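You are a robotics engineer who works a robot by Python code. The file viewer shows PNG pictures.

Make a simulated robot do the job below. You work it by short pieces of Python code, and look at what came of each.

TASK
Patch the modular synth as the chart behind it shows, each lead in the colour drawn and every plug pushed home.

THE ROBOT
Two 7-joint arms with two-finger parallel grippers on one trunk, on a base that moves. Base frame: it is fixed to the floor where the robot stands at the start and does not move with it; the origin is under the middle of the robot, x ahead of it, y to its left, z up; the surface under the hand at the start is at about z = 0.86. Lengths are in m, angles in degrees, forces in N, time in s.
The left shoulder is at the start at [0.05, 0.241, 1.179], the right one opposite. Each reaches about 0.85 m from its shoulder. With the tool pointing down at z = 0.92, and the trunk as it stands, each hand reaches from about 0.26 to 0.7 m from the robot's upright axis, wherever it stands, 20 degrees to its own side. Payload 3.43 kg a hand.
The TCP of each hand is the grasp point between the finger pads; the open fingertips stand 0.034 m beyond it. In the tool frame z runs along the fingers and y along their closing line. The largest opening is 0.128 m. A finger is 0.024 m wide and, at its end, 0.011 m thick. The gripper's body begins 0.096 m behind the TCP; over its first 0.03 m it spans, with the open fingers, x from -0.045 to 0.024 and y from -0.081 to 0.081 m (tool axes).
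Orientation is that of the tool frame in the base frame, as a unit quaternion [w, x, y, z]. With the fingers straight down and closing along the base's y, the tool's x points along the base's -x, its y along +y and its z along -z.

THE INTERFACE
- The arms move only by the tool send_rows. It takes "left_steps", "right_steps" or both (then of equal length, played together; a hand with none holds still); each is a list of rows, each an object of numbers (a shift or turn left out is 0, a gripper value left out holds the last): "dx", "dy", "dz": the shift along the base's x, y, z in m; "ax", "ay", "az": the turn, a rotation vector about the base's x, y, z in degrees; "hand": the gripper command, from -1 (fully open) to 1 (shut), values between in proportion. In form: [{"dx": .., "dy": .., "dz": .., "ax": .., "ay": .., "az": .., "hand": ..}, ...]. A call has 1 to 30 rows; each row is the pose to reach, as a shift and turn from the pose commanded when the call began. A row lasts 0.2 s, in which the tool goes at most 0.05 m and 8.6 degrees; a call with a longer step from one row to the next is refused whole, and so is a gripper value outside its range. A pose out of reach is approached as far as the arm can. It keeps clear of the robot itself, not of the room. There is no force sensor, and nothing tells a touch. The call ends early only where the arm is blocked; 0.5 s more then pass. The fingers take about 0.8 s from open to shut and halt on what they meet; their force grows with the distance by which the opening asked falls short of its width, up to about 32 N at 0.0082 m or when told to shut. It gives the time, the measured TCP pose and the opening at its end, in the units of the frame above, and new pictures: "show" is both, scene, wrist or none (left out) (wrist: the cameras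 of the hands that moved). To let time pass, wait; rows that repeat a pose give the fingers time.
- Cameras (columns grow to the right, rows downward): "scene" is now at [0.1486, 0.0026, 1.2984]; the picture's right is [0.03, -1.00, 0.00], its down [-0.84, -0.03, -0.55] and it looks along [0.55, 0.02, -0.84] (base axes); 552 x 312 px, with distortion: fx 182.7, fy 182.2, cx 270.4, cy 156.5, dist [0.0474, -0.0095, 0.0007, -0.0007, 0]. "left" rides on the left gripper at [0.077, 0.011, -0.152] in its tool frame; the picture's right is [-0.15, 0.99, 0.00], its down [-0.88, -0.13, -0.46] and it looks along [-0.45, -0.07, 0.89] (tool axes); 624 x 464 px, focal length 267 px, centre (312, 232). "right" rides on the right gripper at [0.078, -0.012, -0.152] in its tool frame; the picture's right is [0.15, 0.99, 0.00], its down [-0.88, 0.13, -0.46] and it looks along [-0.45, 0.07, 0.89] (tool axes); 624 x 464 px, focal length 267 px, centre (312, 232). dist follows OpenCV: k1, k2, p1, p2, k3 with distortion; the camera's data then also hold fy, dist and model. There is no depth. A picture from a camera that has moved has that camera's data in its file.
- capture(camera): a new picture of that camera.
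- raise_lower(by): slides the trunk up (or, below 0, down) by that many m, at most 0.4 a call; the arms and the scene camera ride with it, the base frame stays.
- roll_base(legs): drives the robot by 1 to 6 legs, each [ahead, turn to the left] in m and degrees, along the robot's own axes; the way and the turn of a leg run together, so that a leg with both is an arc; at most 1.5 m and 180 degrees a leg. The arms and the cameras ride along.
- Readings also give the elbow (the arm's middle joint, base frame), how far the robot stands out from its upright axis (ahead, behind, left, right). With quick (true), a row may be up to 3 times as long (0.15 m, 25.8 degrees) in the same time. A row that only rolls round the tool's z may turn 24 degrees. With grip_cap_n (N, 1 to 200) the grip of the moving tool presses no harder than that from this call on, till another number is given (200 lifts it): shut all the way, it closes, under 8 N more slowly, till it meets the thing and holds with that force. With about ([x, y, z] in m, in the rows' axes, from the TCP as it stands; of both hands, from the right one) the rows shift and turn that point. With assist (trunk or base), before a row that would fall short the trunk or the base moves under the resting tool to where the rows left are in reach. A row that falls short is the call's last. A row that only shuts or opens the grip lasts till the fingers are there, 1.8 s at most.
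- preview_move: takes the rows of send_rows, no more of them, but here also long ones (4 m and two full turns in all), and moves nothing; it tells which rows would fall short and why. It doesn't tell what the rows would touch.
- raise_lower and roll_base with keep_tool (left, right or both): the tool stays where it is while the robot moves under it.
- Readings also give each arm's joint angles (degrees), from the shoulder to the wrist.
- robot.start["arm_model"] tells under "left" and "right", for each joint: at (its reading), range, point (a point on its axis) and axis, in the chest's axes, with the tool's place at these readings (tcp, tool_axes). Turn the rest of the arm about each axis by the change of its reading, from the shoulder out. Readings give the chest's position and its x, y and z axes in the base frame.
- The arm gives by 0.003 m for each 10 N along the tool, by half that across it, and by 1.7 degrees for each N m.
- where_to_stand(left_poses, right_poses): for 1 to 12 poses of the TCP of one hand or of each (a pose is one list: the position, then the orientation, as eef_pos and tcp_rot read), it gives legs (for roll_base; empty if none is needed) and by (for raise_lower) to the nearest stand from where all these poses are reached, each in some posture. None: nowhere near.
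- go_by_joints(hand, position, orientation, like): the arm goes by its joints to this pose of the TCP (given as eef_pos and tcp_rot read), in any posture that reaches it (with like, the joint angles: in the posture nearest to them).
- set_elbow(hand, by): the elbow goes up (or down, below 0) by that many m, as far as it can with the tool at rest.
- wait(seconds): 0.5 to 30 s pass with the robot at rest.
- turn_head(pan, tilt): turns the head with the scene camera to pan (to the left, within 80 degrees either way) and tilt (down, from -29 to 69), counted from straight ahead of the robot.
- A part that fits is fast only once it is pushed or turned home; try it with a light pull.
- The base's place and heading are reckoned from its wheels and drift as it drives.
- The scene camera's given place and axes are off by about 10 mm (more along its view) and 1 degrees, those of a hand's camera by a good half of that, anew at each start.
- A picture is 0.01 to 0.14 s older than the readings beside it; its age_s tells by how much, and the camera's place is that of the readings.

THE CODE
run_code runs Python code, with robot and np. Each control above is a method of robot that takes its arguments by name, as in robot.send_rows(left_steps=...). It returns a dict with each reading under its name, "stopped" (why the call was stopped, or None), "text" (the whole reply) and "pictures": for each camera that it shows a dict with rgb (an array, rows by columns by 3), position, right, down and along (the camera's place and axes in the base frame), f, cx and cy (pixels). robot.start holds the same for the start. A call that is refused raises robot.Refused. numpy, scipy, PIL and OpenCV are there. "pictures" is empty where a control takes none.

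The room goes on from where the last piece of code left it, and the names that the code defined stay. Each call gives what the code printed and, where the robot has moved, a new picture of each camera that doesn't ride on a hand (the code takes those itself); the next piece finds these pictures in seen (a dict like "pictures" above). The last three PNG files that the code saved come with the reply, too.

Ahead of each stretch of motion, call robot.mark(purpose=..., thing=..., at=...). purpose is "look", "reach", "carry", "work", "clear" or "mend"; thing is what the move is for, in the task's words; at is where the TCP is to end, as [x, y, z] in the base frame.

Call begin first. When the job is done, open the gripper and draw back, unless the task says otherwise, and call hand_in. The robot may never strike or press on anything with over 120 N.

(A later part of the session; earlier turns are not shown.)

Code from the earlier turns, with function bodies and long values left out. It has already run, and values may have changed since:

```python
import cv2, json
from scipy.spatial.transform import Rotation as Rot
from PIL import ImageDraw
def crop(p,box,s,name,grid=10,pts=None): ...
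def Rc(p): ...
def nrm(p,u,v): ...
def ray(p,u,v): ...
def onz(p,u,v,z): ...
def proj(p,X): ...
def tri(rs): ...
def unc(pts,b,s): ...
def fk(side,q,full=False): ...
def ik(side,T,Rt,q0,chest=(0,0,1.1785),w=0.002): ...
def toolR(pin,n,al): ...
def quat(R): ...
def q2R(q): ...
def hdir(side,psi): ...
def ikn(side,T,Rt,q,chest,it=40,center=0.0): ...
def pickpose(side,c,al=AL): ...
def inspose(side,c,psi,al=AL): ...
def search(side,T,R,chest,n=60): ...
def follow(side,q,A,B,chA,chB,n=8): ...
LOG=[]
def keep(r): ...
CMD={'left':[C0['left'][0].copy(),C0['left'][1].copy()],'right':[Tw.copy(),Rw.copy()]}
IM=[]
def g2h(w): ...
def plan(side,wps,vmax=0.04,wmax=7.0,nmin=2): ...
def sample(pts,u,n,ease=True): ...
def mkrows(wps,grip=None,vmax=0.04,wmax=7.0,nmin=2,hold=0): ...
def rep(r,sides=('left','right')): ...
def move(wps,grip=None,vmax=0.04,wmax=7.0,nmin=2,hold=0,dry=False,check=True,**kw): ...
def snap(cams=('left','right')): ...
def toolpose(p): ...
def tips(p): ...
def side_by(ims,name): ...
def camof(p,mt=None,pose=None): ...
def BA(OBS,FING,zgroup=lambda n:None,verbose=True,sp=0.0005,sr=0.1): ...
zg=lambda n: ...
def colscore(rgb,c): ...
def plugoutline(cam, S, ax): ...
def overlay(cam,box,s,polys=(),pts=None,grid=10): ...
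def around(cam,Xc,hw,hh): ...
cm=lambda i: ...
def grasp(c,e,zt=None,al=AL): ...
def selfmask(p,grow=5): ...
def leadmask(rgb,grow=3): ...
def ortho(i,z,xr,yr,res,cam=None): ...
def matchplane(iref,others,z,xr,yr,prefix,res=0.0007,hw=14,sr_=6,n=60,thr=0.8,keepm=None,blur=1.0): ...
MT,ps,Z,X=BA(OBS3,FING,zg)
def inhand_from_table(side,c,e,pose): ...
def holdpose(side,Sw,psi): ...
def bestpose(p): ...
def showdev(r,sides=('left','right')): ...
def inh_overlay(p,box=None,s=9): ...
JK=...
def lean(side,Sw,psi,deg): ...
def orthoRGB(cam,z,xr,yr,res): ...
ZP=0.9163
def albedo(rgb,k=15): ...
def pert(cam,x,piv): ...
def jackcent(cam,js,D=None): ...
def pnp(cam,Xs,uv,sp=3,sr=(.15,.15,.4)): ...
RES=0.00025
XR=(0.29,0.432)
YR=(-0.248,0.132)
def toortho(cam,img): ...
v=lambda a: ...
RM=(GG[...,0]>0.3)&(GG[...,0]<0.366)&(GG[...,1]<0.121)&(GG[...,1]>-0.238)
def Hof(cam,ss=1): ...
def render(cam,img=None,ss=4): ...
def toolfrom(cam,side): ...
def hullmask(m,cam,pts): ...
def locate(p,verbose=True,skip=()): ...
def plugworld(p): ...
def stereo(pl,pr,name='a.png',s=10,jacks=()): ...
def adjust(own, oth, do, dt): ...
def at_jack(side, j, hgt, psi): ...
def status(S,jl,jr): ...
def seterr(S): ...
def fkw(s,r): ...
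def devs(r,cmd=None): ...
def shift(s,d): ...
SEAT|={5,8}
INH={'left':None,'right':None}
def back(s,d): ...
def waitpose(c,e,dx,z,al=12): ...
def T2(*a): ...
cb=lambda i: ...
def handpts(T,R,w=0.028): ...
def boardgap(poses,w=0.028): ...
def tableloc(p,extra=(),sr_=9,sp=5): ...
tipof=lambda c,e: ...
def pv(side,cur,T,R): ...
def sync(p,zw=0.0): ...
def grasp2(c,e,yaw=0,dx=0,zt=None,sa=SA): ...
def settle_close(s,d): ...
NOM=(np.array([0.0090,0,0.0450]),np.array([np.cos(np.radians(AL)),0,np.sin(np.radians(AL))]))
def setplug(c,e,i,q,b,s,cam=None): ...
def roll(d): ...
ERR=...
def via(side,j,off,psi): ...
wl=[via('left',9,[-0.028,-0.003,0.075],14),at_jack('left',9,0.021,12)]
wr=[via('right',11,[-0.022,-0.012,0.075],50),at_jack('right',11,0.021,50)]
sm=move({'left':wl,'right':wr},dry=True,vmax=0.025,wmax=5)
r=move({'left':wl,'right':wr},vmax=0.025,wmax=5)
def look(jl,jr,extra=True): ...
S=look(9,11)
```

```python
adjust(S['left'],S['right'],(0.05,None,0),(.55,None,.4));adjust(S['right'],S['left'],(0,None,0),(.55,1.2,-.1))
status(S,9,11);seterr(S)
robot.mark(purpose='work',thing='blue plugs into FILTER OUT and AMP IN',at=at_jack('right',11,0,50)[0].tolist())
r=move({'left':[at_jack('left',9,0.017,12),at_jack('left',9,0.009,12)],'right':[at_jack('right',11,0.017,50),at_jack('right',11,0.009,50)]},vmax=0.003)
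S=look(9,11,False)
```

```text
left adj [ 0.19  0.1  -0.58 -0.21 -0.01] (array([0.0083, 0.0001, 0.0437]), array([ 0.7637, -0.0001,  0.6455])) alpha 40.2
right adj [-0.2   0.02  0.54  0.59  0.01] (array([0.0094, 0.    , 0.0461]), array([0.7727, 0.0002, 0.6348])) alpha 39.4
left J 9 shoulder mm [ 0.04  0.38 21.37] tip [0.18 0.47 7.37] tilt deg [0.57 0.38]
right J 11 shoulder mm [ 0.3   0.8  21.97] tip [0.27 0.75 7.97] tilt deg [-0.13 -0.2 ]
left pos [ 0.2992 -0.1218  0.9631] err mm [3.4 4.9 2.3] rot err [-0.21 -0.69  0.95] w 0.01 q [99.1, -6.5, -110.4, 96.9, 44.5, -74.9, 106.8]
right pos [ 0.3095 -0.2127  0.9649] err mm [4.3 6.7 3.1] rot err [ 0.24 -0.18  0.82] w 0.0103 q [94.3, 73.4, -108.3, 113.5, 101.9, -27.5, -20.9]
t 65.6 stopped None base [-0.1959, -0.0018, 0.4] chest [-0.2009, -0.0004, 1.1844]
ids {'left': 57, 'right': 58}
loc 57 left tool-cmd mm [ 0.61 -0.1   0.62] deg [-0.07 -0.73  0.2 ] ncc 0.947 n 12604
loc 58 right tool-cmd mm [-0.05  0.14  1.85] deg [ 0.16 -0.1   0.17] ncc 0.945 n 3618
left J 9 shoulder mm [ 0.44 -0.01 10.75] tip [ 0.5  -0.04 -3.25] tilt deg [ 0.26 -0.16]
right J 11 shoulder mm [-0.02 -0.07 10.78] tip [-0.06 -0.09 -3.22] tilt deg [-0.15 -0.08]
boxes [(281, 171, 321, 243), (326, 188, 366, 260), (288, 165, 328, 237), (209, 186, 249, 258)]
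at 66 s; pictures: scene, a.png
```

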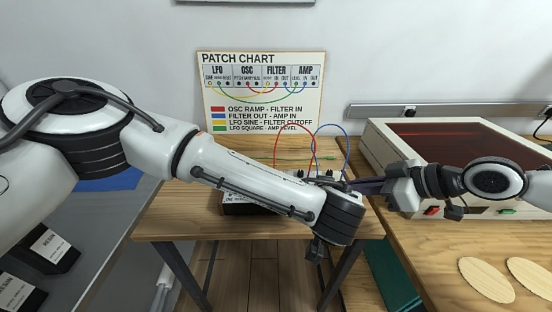

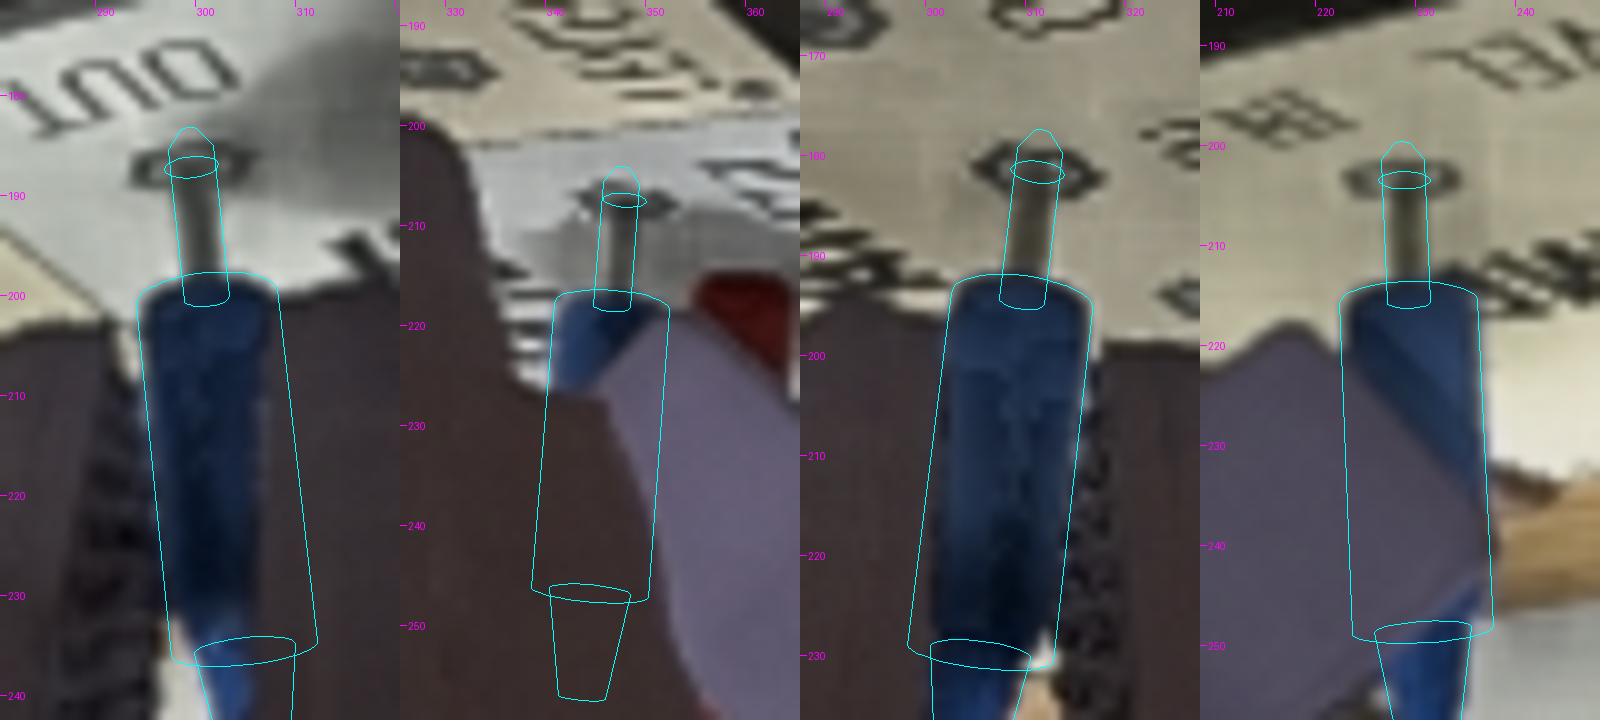

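```python
r=move({'left':[shift('left',[0,0,-0.016]+0.0004*hdir('left',12))],'right':[shift('right',[0,0,-0.016]+0.0004*hdir('right',50))]},vmax=0.004)
S=look(9,11,False)
```

```text
left pos [ 0.2972 -0.1212  0.9519] err mm [1.  5.5 7.1] rot err [-0.26 -1.2   0.95] w 0.01 q [98.3, -7.6, -112.6, 96.1, 43.0, -74.1, 108.8]
right pos [ 0.31   -0.2108  0.9537] err mm [4.6 8.3 7.9] rot err [ 0.56 -1.11  0.74] w 0.0103 q [92.6, 73.0, -109.4, 112.9, 101.8, -24.2, -22.5]
t 67.1 stopped None base [-0.1959, -0.0017, 0.4] chest [-0.2023, 0.0008, 1.1858]
ids {'left': 59, 'right': 60}
loc 59 left tool-cmd mm [ 0.03  1.54 -1.15] deg [ 0.28 -0.26 -0.26] ncc -0.014 n 8669
loc 60 right tool-cmd mm [-1.03  4.   -1.31] deg [ 0.04  0.05 -0.21] ncc -0.112 n 1157
left J 9 shoulder mm [-0.08  1.55 -7.28] tip [ -0.13   1.6  -21.28] tilt deg [-0.21  0.19]
right J 11 shoulder mm [-0.69  3.9  -8.49] tip [ -0.77   3.84 -22.48] tilt deg [-0.31 -0.21]
boxes [(281, 171, 321, 243), (325, 188, 365, 260), (288, 165, 328, 237), (212, 185, 252, 257)]
at 67 s; pictures: scene, a.png
```

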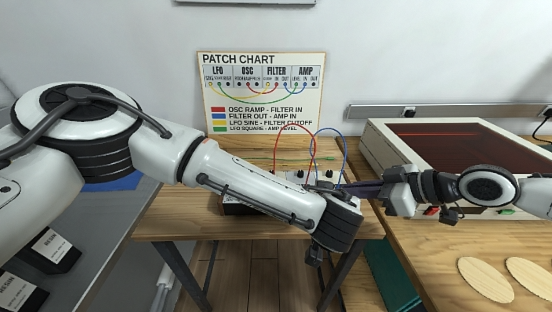

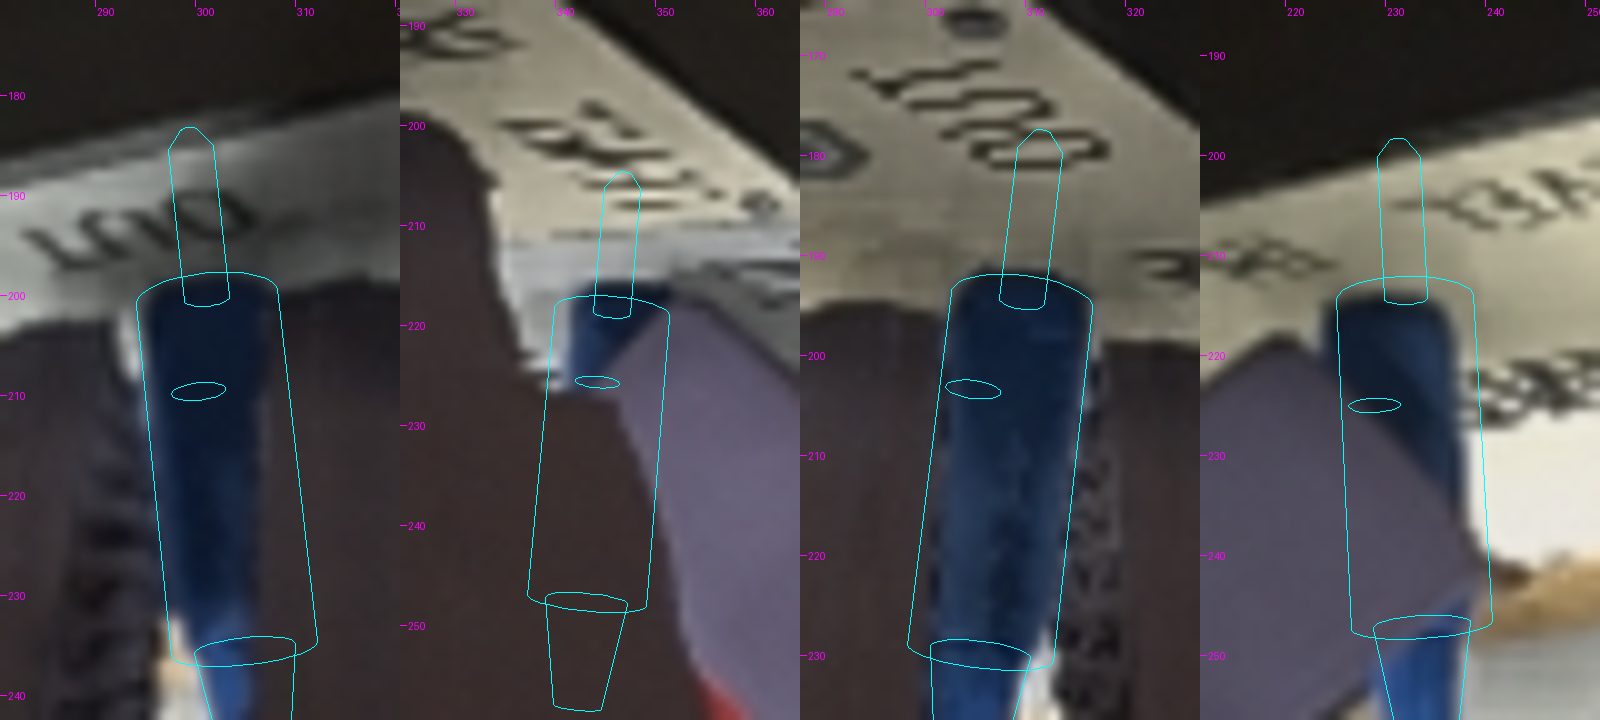

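```python
def locate(p,verbose=True,skip=()):
    side=p['cam'];rd=p['rd']
    def guess(s_,cmd):
        T=cmd[0].copy();T[2]=0.5*(rd[s_+'_eef_pos'][2]+fk(s_,rd[s_+'_joint angles'])[0][2]+rd['chest position'][2])-0.0013
        rv=Rot.from_matrix(q2R(rd[s_+'_tcp_rot'])@cmd[1].T).as_rotvec();rv[2]=0
        return T,Rot.from_rotvec(rv).as_matrix()@cmd[1]
    g0=guess(side,p['cmd']);c0=camof(p,MT,g0);D,bg=albedo(p['rgb']);piv=g0[0]
    oth='left' if side=='right' else 'right';m=np.zeros(D.shape,np.uint8);To,Ro=guess(oth,CMD[oth])
    hullmask(m,c0,[To+Ro@np.array([x,y*(rd[oth+'_grip_width']/2+.013),z]) for x in(-.013,.013) for y in(-1,1) for z in(.035,-.1)])
    for j in SEAT|set(skip): hullmask(m,c0,[JK[j]+[x,y,z] for x in(-.005,.005) for y in(-.005,.005) for z in(0,.04)])
    for s_,(T_,R_) in((side,g0),(oth,(To,Ro))):
        if INH.get(s_) is not None:
            for pl in plugoutline(c0,T_+R_@INH[s_][0],R_@INH[s_][1]):cv2.fillConvexPoly(m,pl.astype(np.int32),1)
    bad=selfmask(p,4)|leadmask(p['rgb'],3)|(cv2.dilate(m,np.ones((7,7),np.uint8))>0)
    x=np.zeros(6);pri=np.array([4,4,2,.2,.2,.5])
    for sg,nit in((3,4),(1.5,3),(0.7,4)):
        cam=pert(c0,x,piv);use=(render(cam,RM.astype(np.float32),1)>.99)&~bad;w_=(~bad).astype(np.float32)
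        bl=lambda a:cv2.GaussianBlur(a*w_,(0,0),sg)
        Db=bl(np.clip(D-0.02,0,1));vv,uu=np.nonzero(use)
        Hi=np.linalg.inv(Hof(cam));g=Hi@np.vstack([uu,vv,np.ones(len(uu))]);Xw=np.c_[XR[0]+RES*g[1]/g[2],YR[0]+RES*g[0]/g[2],np.full(len(uu),ZP)]
        for it in range(nit):
            cam=pert(c0,x,piv);M=bl(render(cam));gy_,gx_=np.gradient(M);u0=proj(cam,Xw)
            Jm=np.array([-(lambda d:gx_[vv,uu]*d[:,0]+gy_[vv,uu]*d[:,1])((proj(pert(c0,x+.01*e,piv),Xw)-u0)/.01) for e in np.eye(6)]).T
            mm=M[vv,uu];dd=Db[vv,uu];k=(mm@dd)/(mm@mm);e=dd-k*mm;w=1/(1+(e/.06)**2);Jm*=k;sig=0.04*(1+2*sg)
            A=(Jm.T*w)@Jm/sig**2+np.diag(1/pri**2);x=x+np.linalg.solve(A,(Jm.T*w)@e/sig**2-x/pri**2)
    cam=pert(c0,x,piv);p['loc']=cam;T_,R_=toolfrom(cam,side);p['tl']=(T_,R_)
    if verbose:print('loc',p['id'],side,'tool-cmd mm',((T_-p['cmd'][0])*1e3).round(2),'deg',np.degrees(Rot.from_matrix(R_@p['cmd'][1].T).as_rotvec()).round(2),'ncc',np.corrcoef(mm,dd)[0,1].round(3),'n',len(mm))
    return cam
for s in('left','right'):locate(S[s])
status(S,9,11);stereo(S['left'],S['right'],jacks=(9,11))
```

```text
loc 59 left tool-cmd mm [-0.21 -0.22  5.49] deg [-0.15 -1.4   0.32] ncc 0.934 n 9976
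loc 60 right tool-cmd mm [-0.41  0.36  7.09] deg [ 0.63 -1.12 -0.01] ncc 0.907 n 2263
left J 9 shoulder mm [ 0.41 -0.19 -0.05] tip [  0.64  -0.25 -14.04] tilt deg [ 0.93 -0.24]
right J 11 shoulder mm [0.6  0.7  0.55] tip [  0.81   0.79 -13.45] tilt deg [0.86 0.38]
boxes [(281, 171, 321, 243), (326, 186, 366, 258), (288, 165, 328, 237), (210, 187, 250, 259)]
at 67 s; pictures: a.png
```

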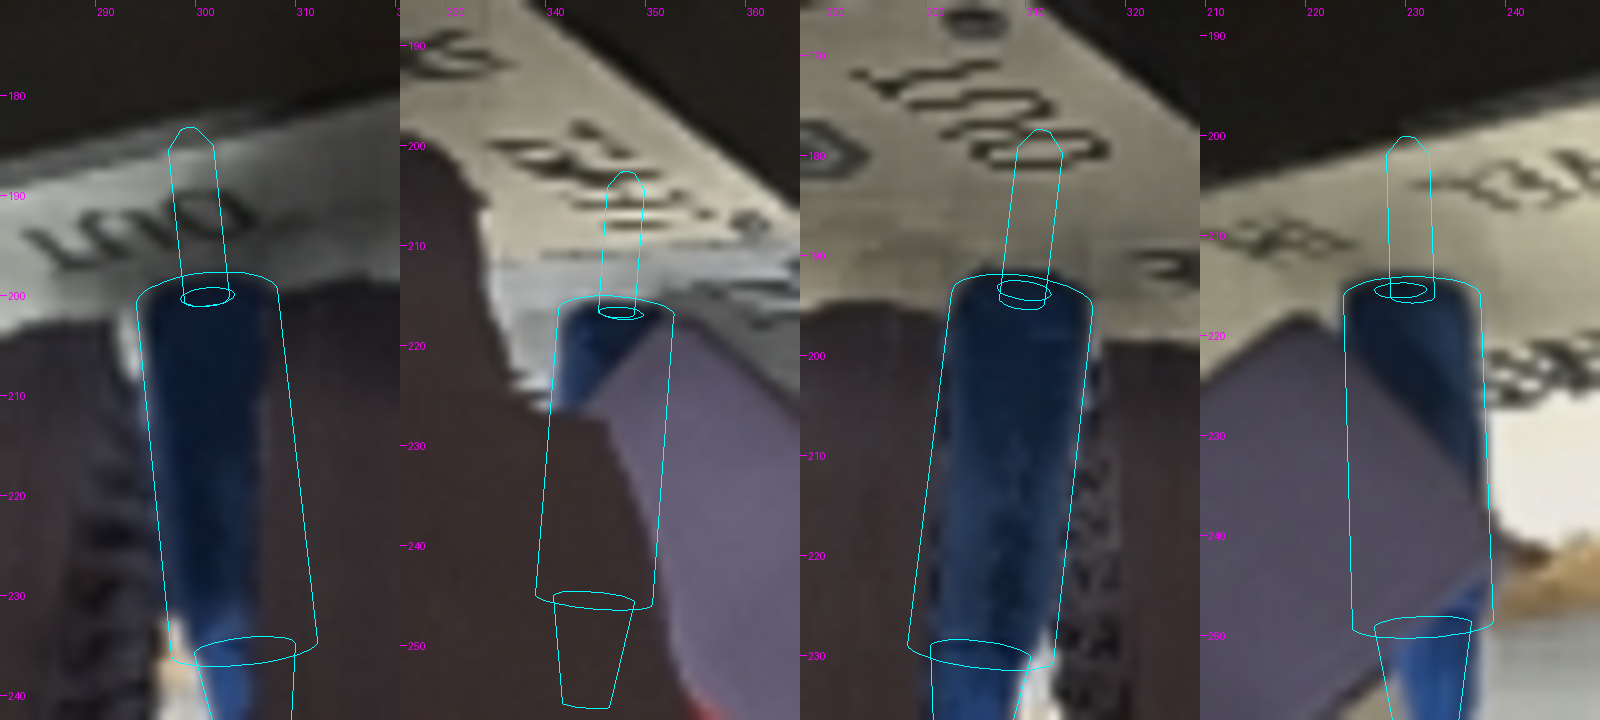

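```python
r=move({'right':[shift('right',[0,0,-0.002])]},vmax=0.004)
S=look(9,11,False)
```

```text
right pos [ 0.31   -0.2108  0.9536] err mm [4.6 8.3 9.8] rot err [ 0.6  -1.09  0.65] w 0.0103 q [92.5, 73.1, -109.3, 112.9, 101.9, -24.1, -22.7]
t 67.5 stopped None base [-0.1958, -0.0018, 0.4] chest [-0.2024, 0.0007, 1.1857]
ids {'left': 61, 'right': 62}
loc 61 left tool-cmd mm [-0.25 -0.24  5.48] deg [-0.13 -1.44  0.32] ncc 0.934 n 9856
loc 62 right tool-cmd mm [-0.56  0.07  9.15] deg [ 0.71 -1.14  0.11] ncc 0.908 n 2280
left J 9 shoulder mm [ 0.4  -0.2  -0.04] tip [  0.64  -0.25 -14.04] tilt deg [ 0.97 -0.21]
right J 11 shoulder mm [0.41 0.5  0.64] tip [  0.62   0.61 -13.36] tilt deg [0.88 0.46]
boxes [(281, 171, 321, 243), (326, 186, 366, 258), (288, 165, 328, 237), (210, 187, 250, 259)]
at 68 s; pictures: scene, a.png
```

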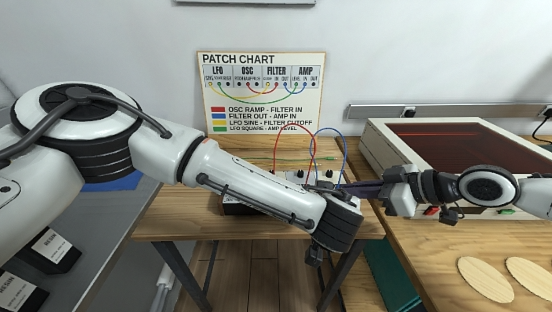

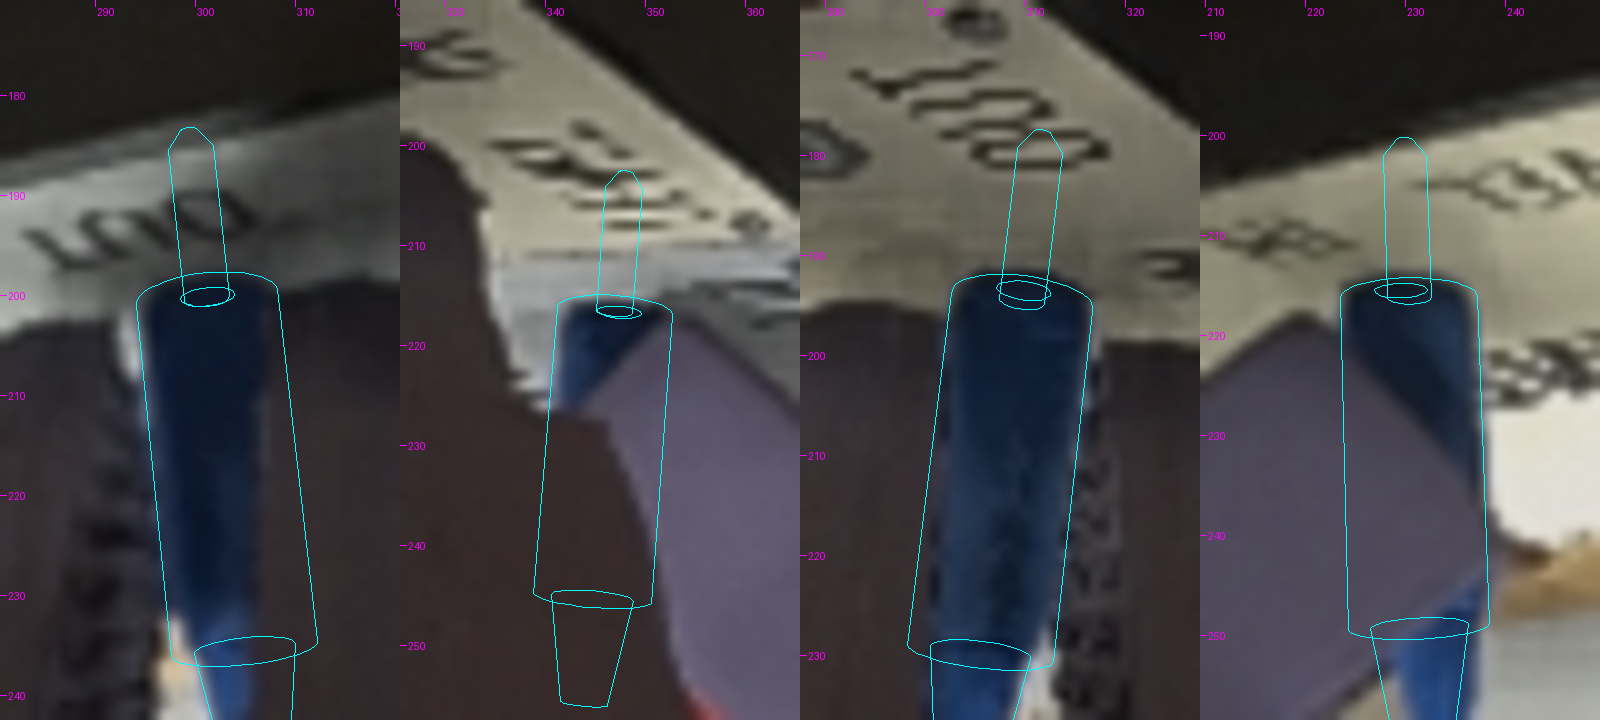

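```python
def seatview(p,js,s=12,gam=0.55,hw=13,up=12,dn=46):
    cam=dict(p['loc']);cam['rgb']=(255*(p['rgb']/255.)**gam).astype(np.uint8);ims=[]
    for j in js:
        u,v=proj(cam,JK[j])[0];b=(int(u)-hw,int(v)-up,int(u)+hw,int(v)+dn)
        im=overlay(cam,b,s,plugoutline(cam,JK[j],np.array([0,0,-1.]))[::2],grid=0);ImageDraw.Draw(im).text((4,4),f"{p['cam']} J{j}",fill=(255,255,0));ims.append(im)
    return ims
side_by(seatview(S['left'],(5,8,9,11)),'a.png');side_by(seatview(S['right'],(5,8,9,11)),'b.png')
```

```text
at 68 s; pictures: a.png, b.png
```

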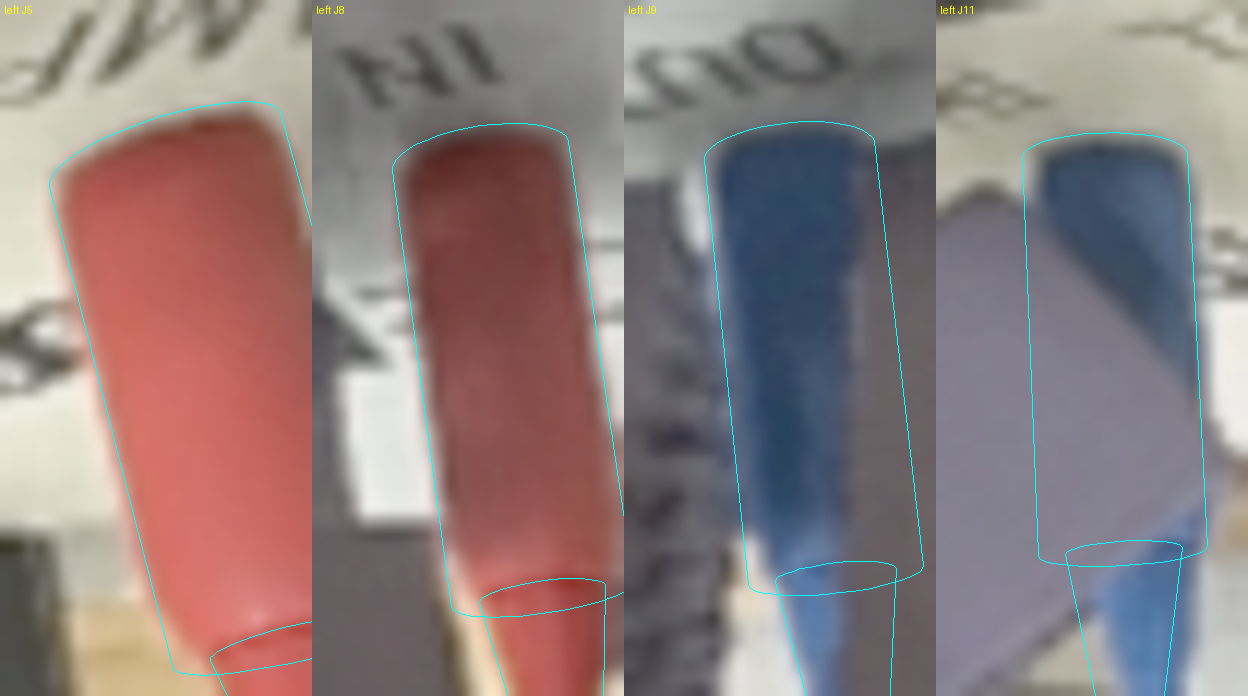

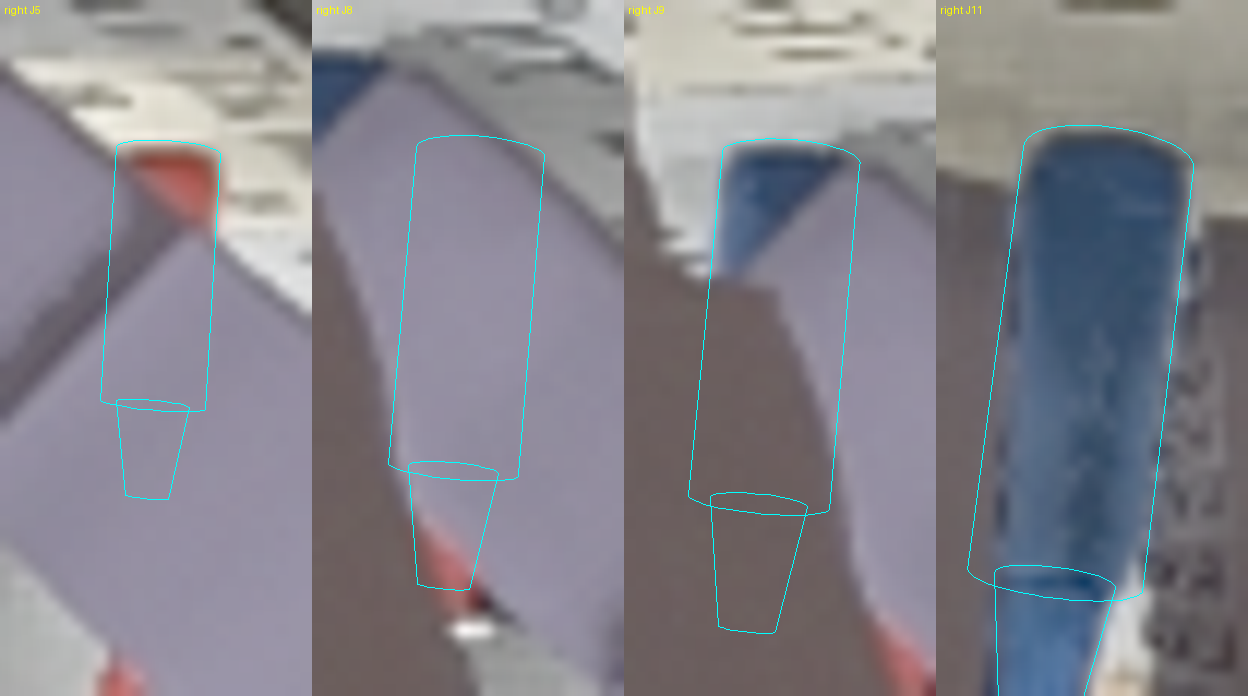

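```python
side_by(seatview(IM[31],(8,))+seatview(IM[35],(8,))+seatview(IM[62],(11,))+seatview(IM[30],(5,))+seatview(IM[32],(5,)),'a.png')
side_by(seatview(IM[32],(8,))+seatview(IM[34],(8,))+seatview(IM[61],(11,))+seatview(IM[31],(5,))+seatview(IM[33],(5,)),'b.png')
```

```text
at 68 s; pictures: a.png, b.png
```

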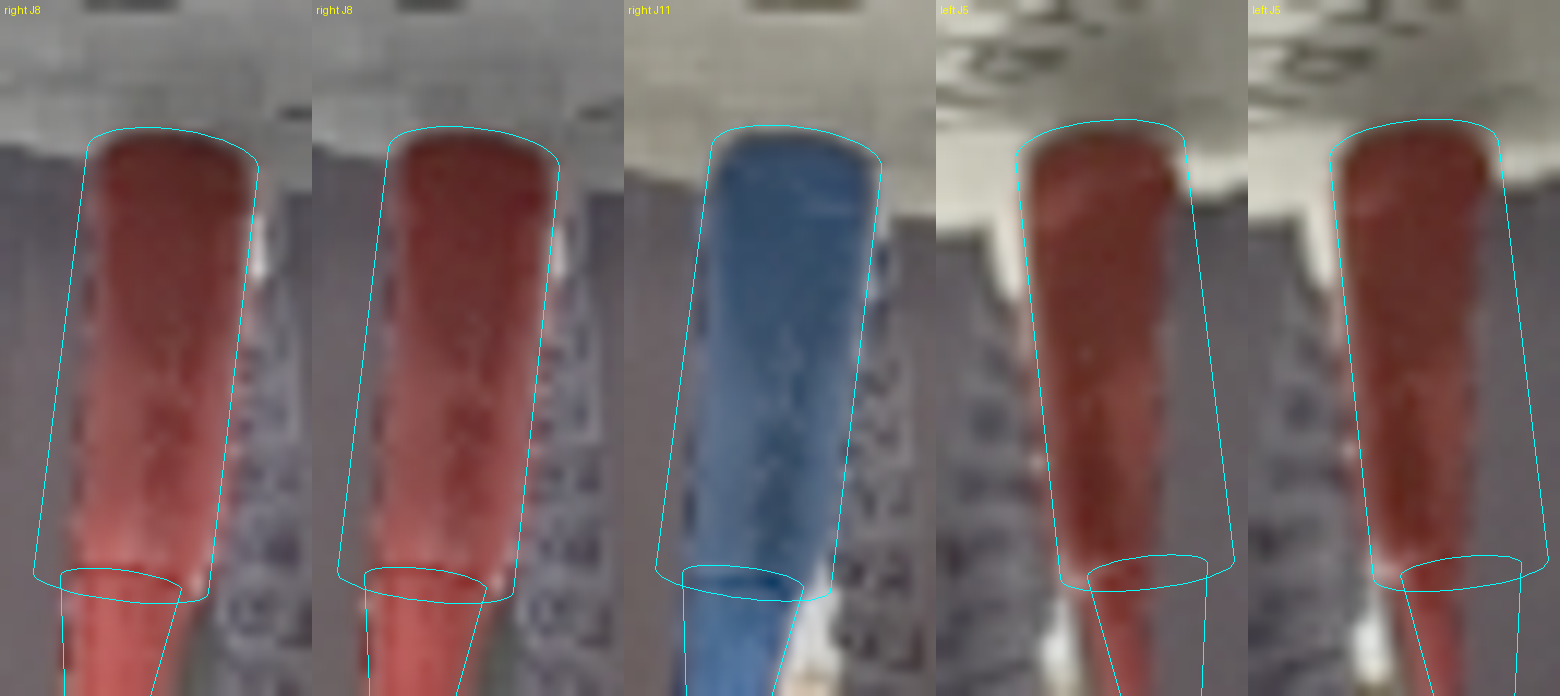

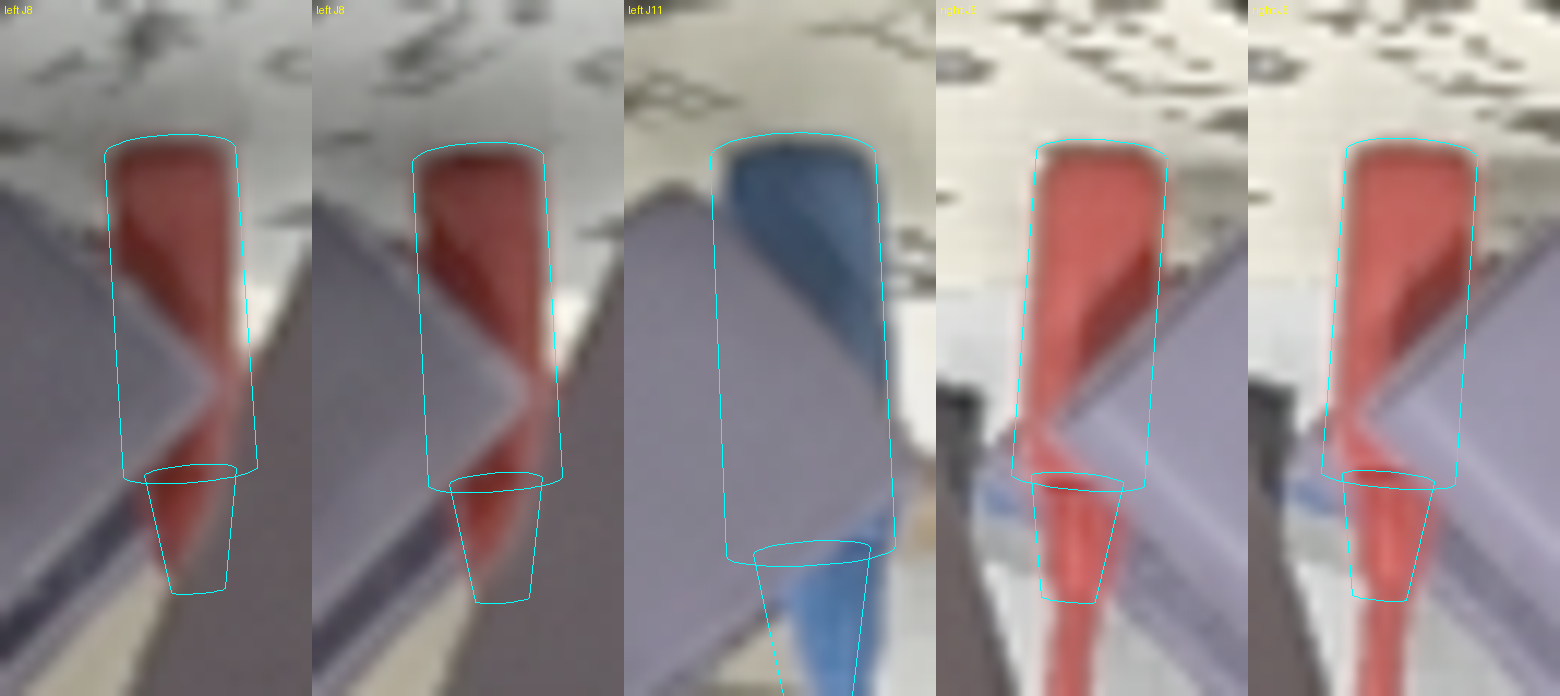

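```python
r=move({'left':[shift('left',[0,0,0.0093])],'right':[shift('right',[0,0,0.0122]-0.0004*hdir('right',50))]},vmax=0.004)
S=look(9,11,False)
side_by(seatview(S['left'],(8,9,11))+seatview(S['right'],(9,11)),'b.png')
```

```text
left pos [ 0.2995 -0.1208  0.953 ] err mm [ 3.3  5.9 -1.1] rot err [0.19 0.15 1.09] w 0.01 q [98.7, -7.3, -111.7, 96.0, 44.9, -73.9, 107.3]
right pos [ 0.3098 -0.2112  0.9542] err mm [ 4.6  8.2 -1.8] rot err [ 0.08 -0.09  0.75] w 0.0103 q [93.3, 73.1, -109.1, 113.3, 101.1, -26.0, -21.0]
t 68.7 stopped None base [-0.1958, -0.0017, 0.4] chest [-0.2008, -0.0008, 1.1848]
ids {'left': 63, 'right': 64}
loc 63 left tool-cmd mm [ 0.8  -0.46 -2.98] deg [0.21 0.01 0.24] ncc 0.941 n 10730
loc 64 right tool-cmd mm [-0.47 -0.03 -2.39] deg [ 0.03 -0.03  0.09] ncc 0.921 n 2280
left J 9 shoulder mm [ 0.57 -0.25  0.08] tip [  0.46  -0.22 -13.92] tilt deg [-0.48  0.13]
right J 11 shoulder mm [-0.45 -0.35  0.66] tip [ -0.5   -0.4  -13.34] tilt deg [-0.22 -0.22]
boxes [(281, 171, 321, 243), (325, 187, 365, 259), (288, 165, 328, 237), (209, 187, 249, 259)]
at 69 s; pictures: scene, a.png, b.png
```

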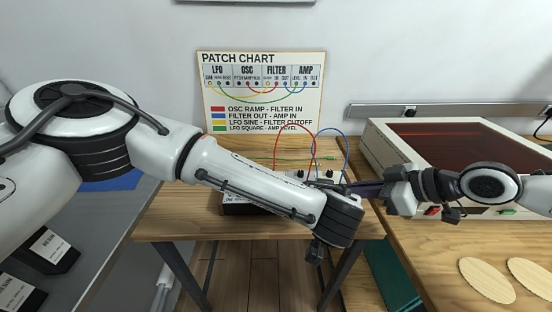

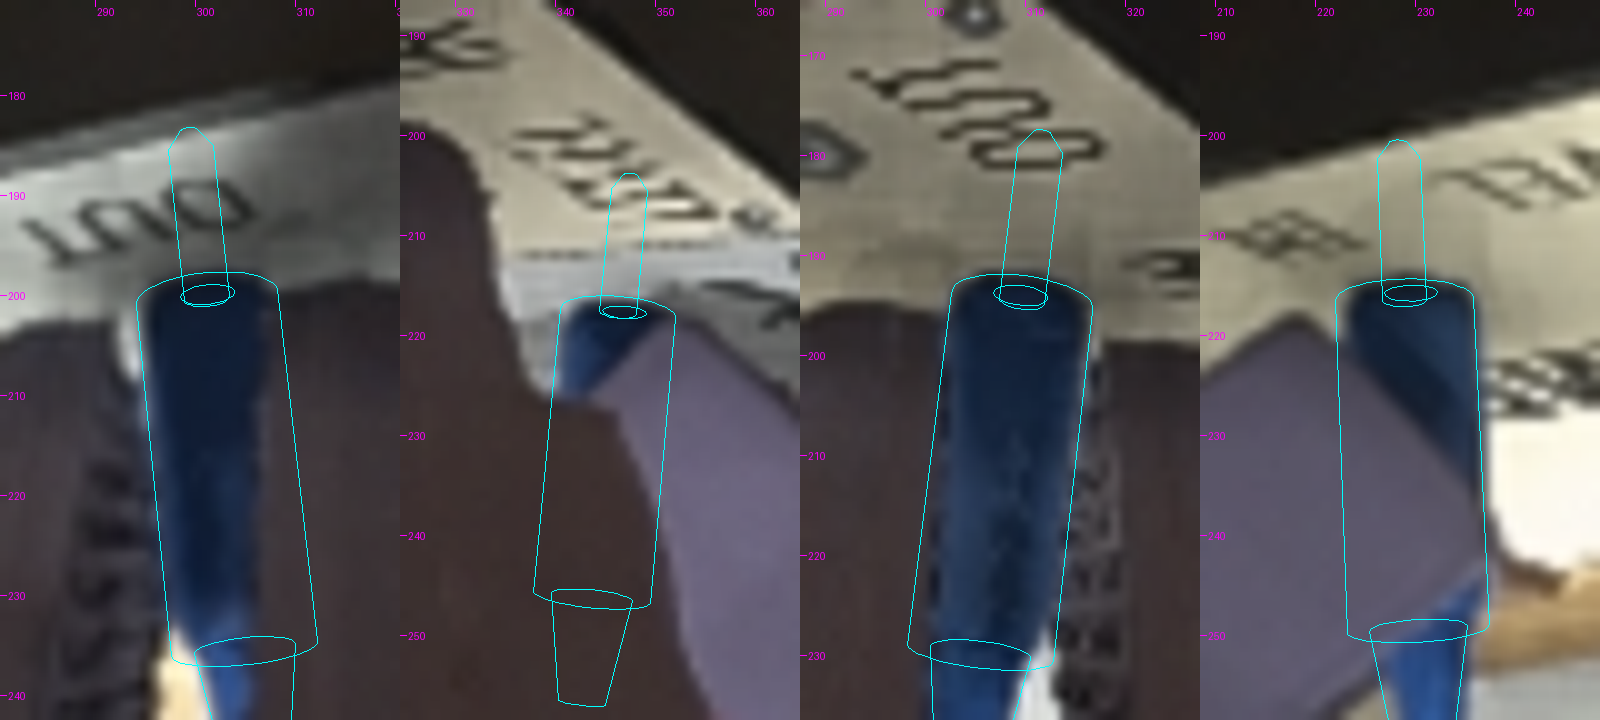

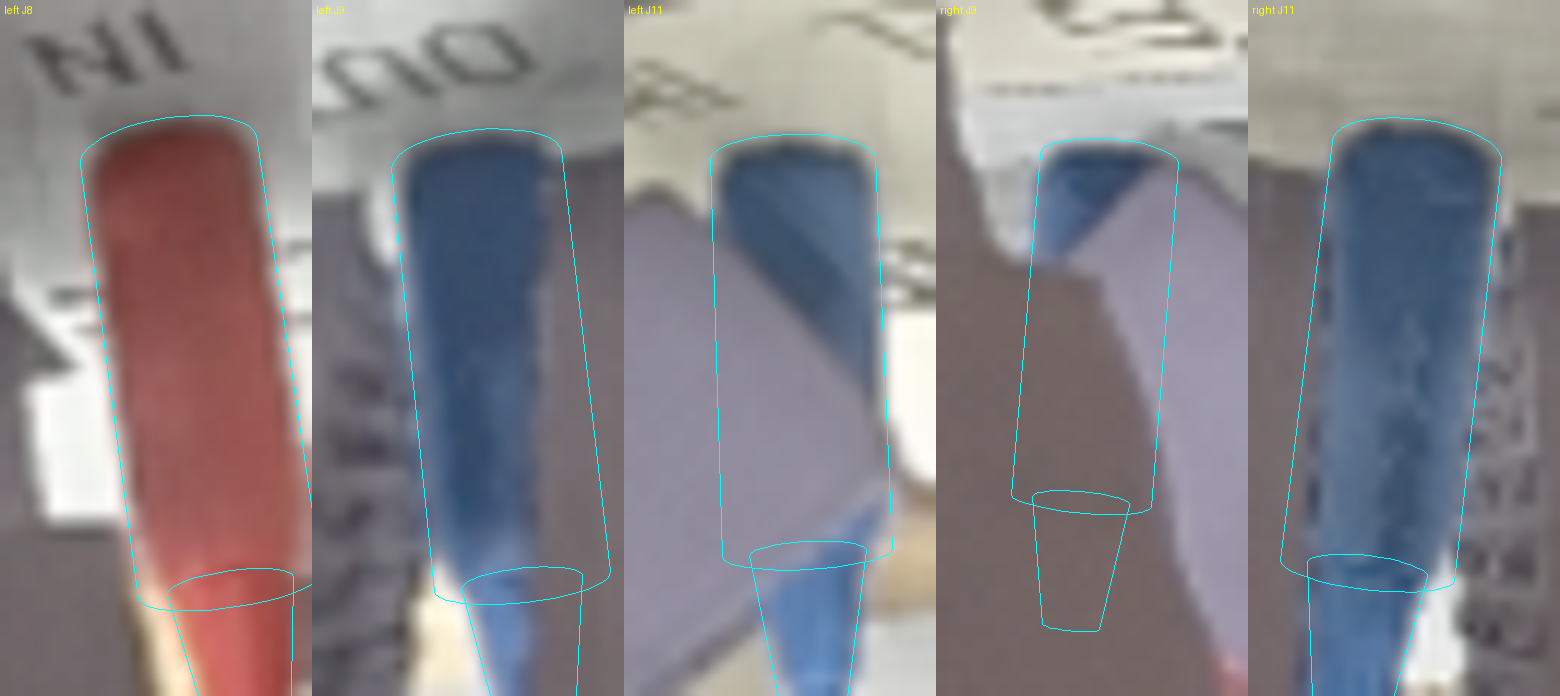

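```python
Sp=S
r=move({'right':[shift('right',[0,0,-0.0105]-0.0003*hdir('right',50))]},vmax=0.004)
S=look(9,11,False)
side_by(seatview(Sp['left'],(11,))+seatview(S['left'],(11,))+seatview(Sp['right'],(11,))+seatview(S['right'],(11,)),'b.png')
```

```text
right pos [ 0.3095 -0.2122  0.9539] err mm [4.5 7.4 8.4] rot err [ 0.75 -0.9   0.76] w 0.0102 q [92.1, 73.3, -108.6, 113.0, 102.1, -24.6, -22.9]
t 69.9 stopped None base [-0.1959, -0.0018, 0.4] chest [-0.203, 0.0005, 1.1855]
ids {'left': 65, 'right': 66}
loc 65 left tool-cmd mm [ 0.76 -0.49 -2.52] deg [ 0.22 -0.08  0.28] ncc 0.94 n 10783
loc 66 right tool-cmd mm [-0.17  0.31  7.22] deg [ 0.72 -0.9   0.16] ncc 0.905 n 2225
left J 9 shoulder mm [ 0.59 -0.26  0.57] tip [  0.5   -0.23 -13.43] tilt deg [-0.39  0.14]
right J 11 shoulder mm [0.18 0.22 0.34] tip [  0.33   0.33 -13.66] tilt deg [0.64 0.47]
boxes [(281, 171, 321, 243), (325, 187, 365, 259), (288, 165, 328, 237), (210, 186, 250, 258)]
at 70 s; pictures: scene, a.png, b.png
```

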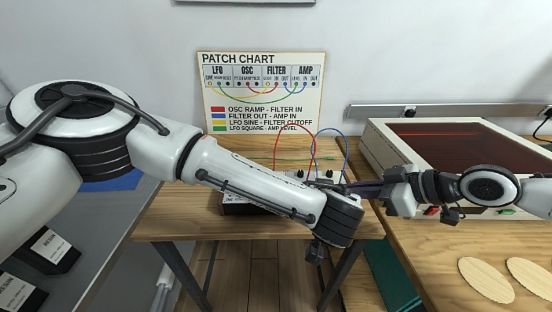

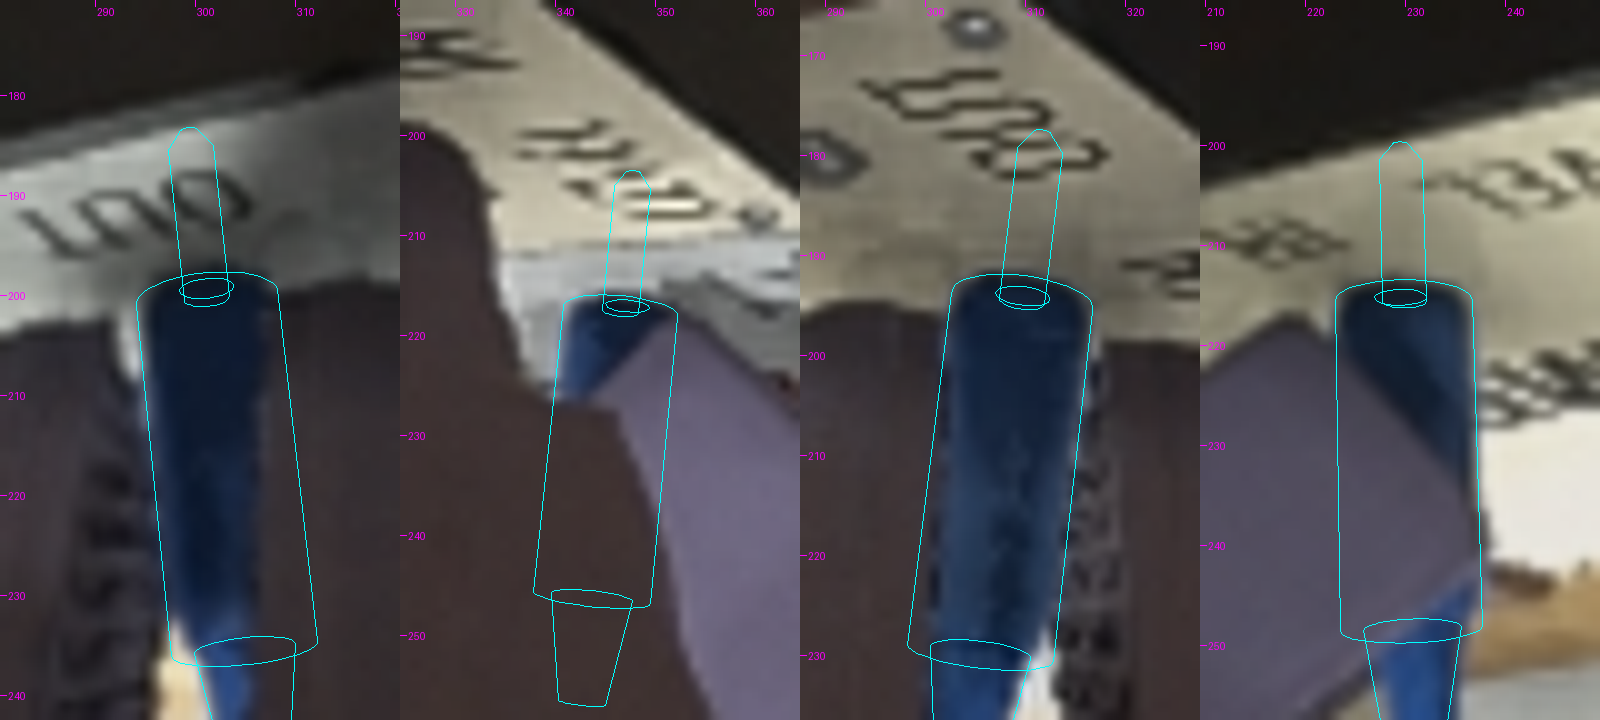

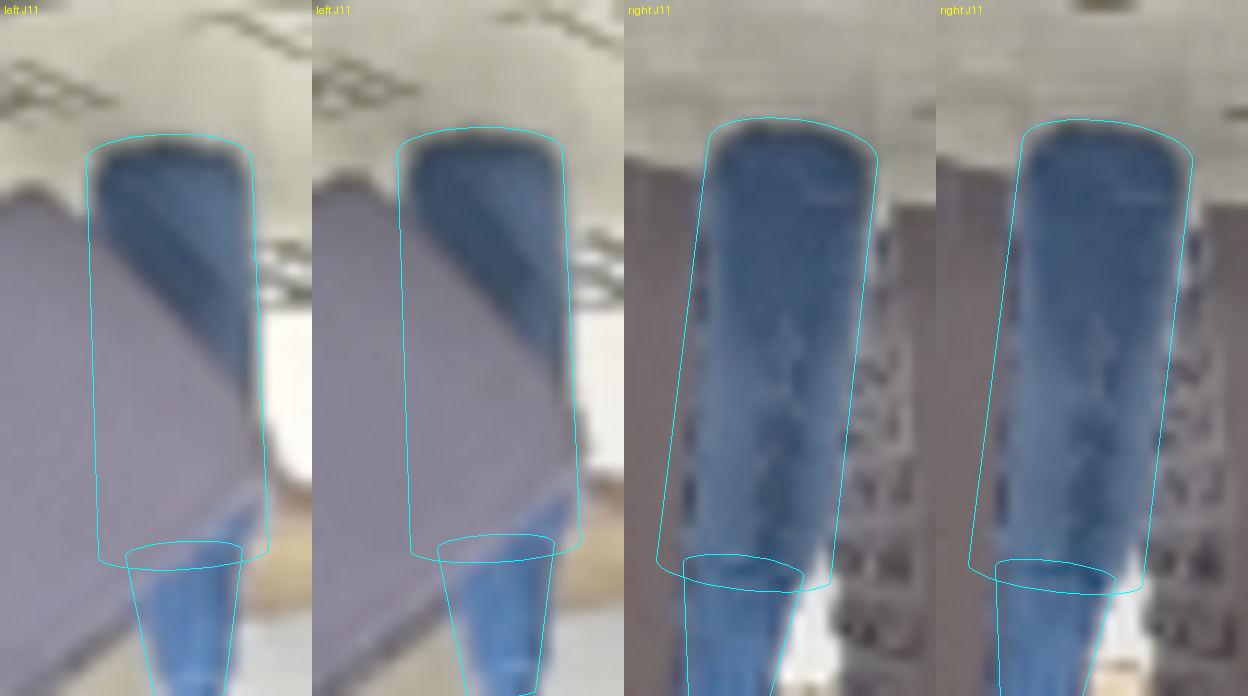

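```python
robot.mark(purpose='mend',thing='blue plug in FILTER OUT',at=(CMD['left'][0]+[0,0,0.003]).tolist())
r=move({'left':[shift('left',[0,0,0.003])],'right':[shift('right',[0,0,0.0068])]},vmax=0.004)
S=look(9,11,False)
```

```text
left pos [ 0.2998 -0.1201  0.9574] err mm [3.6 6.6 0.3] rot err [-0.06  0.28  0.84] w 0.01 q [99.0, -7.0, -111.3, 96.2, 45.1, -73.9, 107.0]
right pos [ 0.3097 -0.2121  0.9542] err mm [4.7 7.5 1.9] rot err [ 0.23 -0.3   0.66] w 0.0102 q [92.5, 73.2, -108.5, 113.2, 101.4, -25.6, -21.7]
t 70.7 stopped None base [-0.1958, -0.0017, 0.4] chest [-0.2009, 0.0004, 1.1849]
ids {'left': 67, 'right': 68}
loc 67 left tool-cmd mm [ 0.99 -0.37 -2.41] deg [0.09 0.01 0.16] ncc 0.939 n 11485
loc 68 right tool-cmd mm [0.13 0.45 0.76] deg [ 0.33 -0.35  0.18] ncc 0.916 n 2528
left J 9 shoulder mm [ 0.76 -0.28  3.66] tip [  0.64  -0.27 -10.34] tilt deg [-0.48  0.  ]
right J 11 shoulder mm [0.12 0.13 0.33] tip [  0.14   0.15 -13.67] tilt deg [0.09 0.09]
boxes [(281, 171, 321, 243), (325, 191, 365, 263), (288, 165, 328, 237), (209, 182, 249, 254)]
at 71 s; pictures: scene, a.png
```

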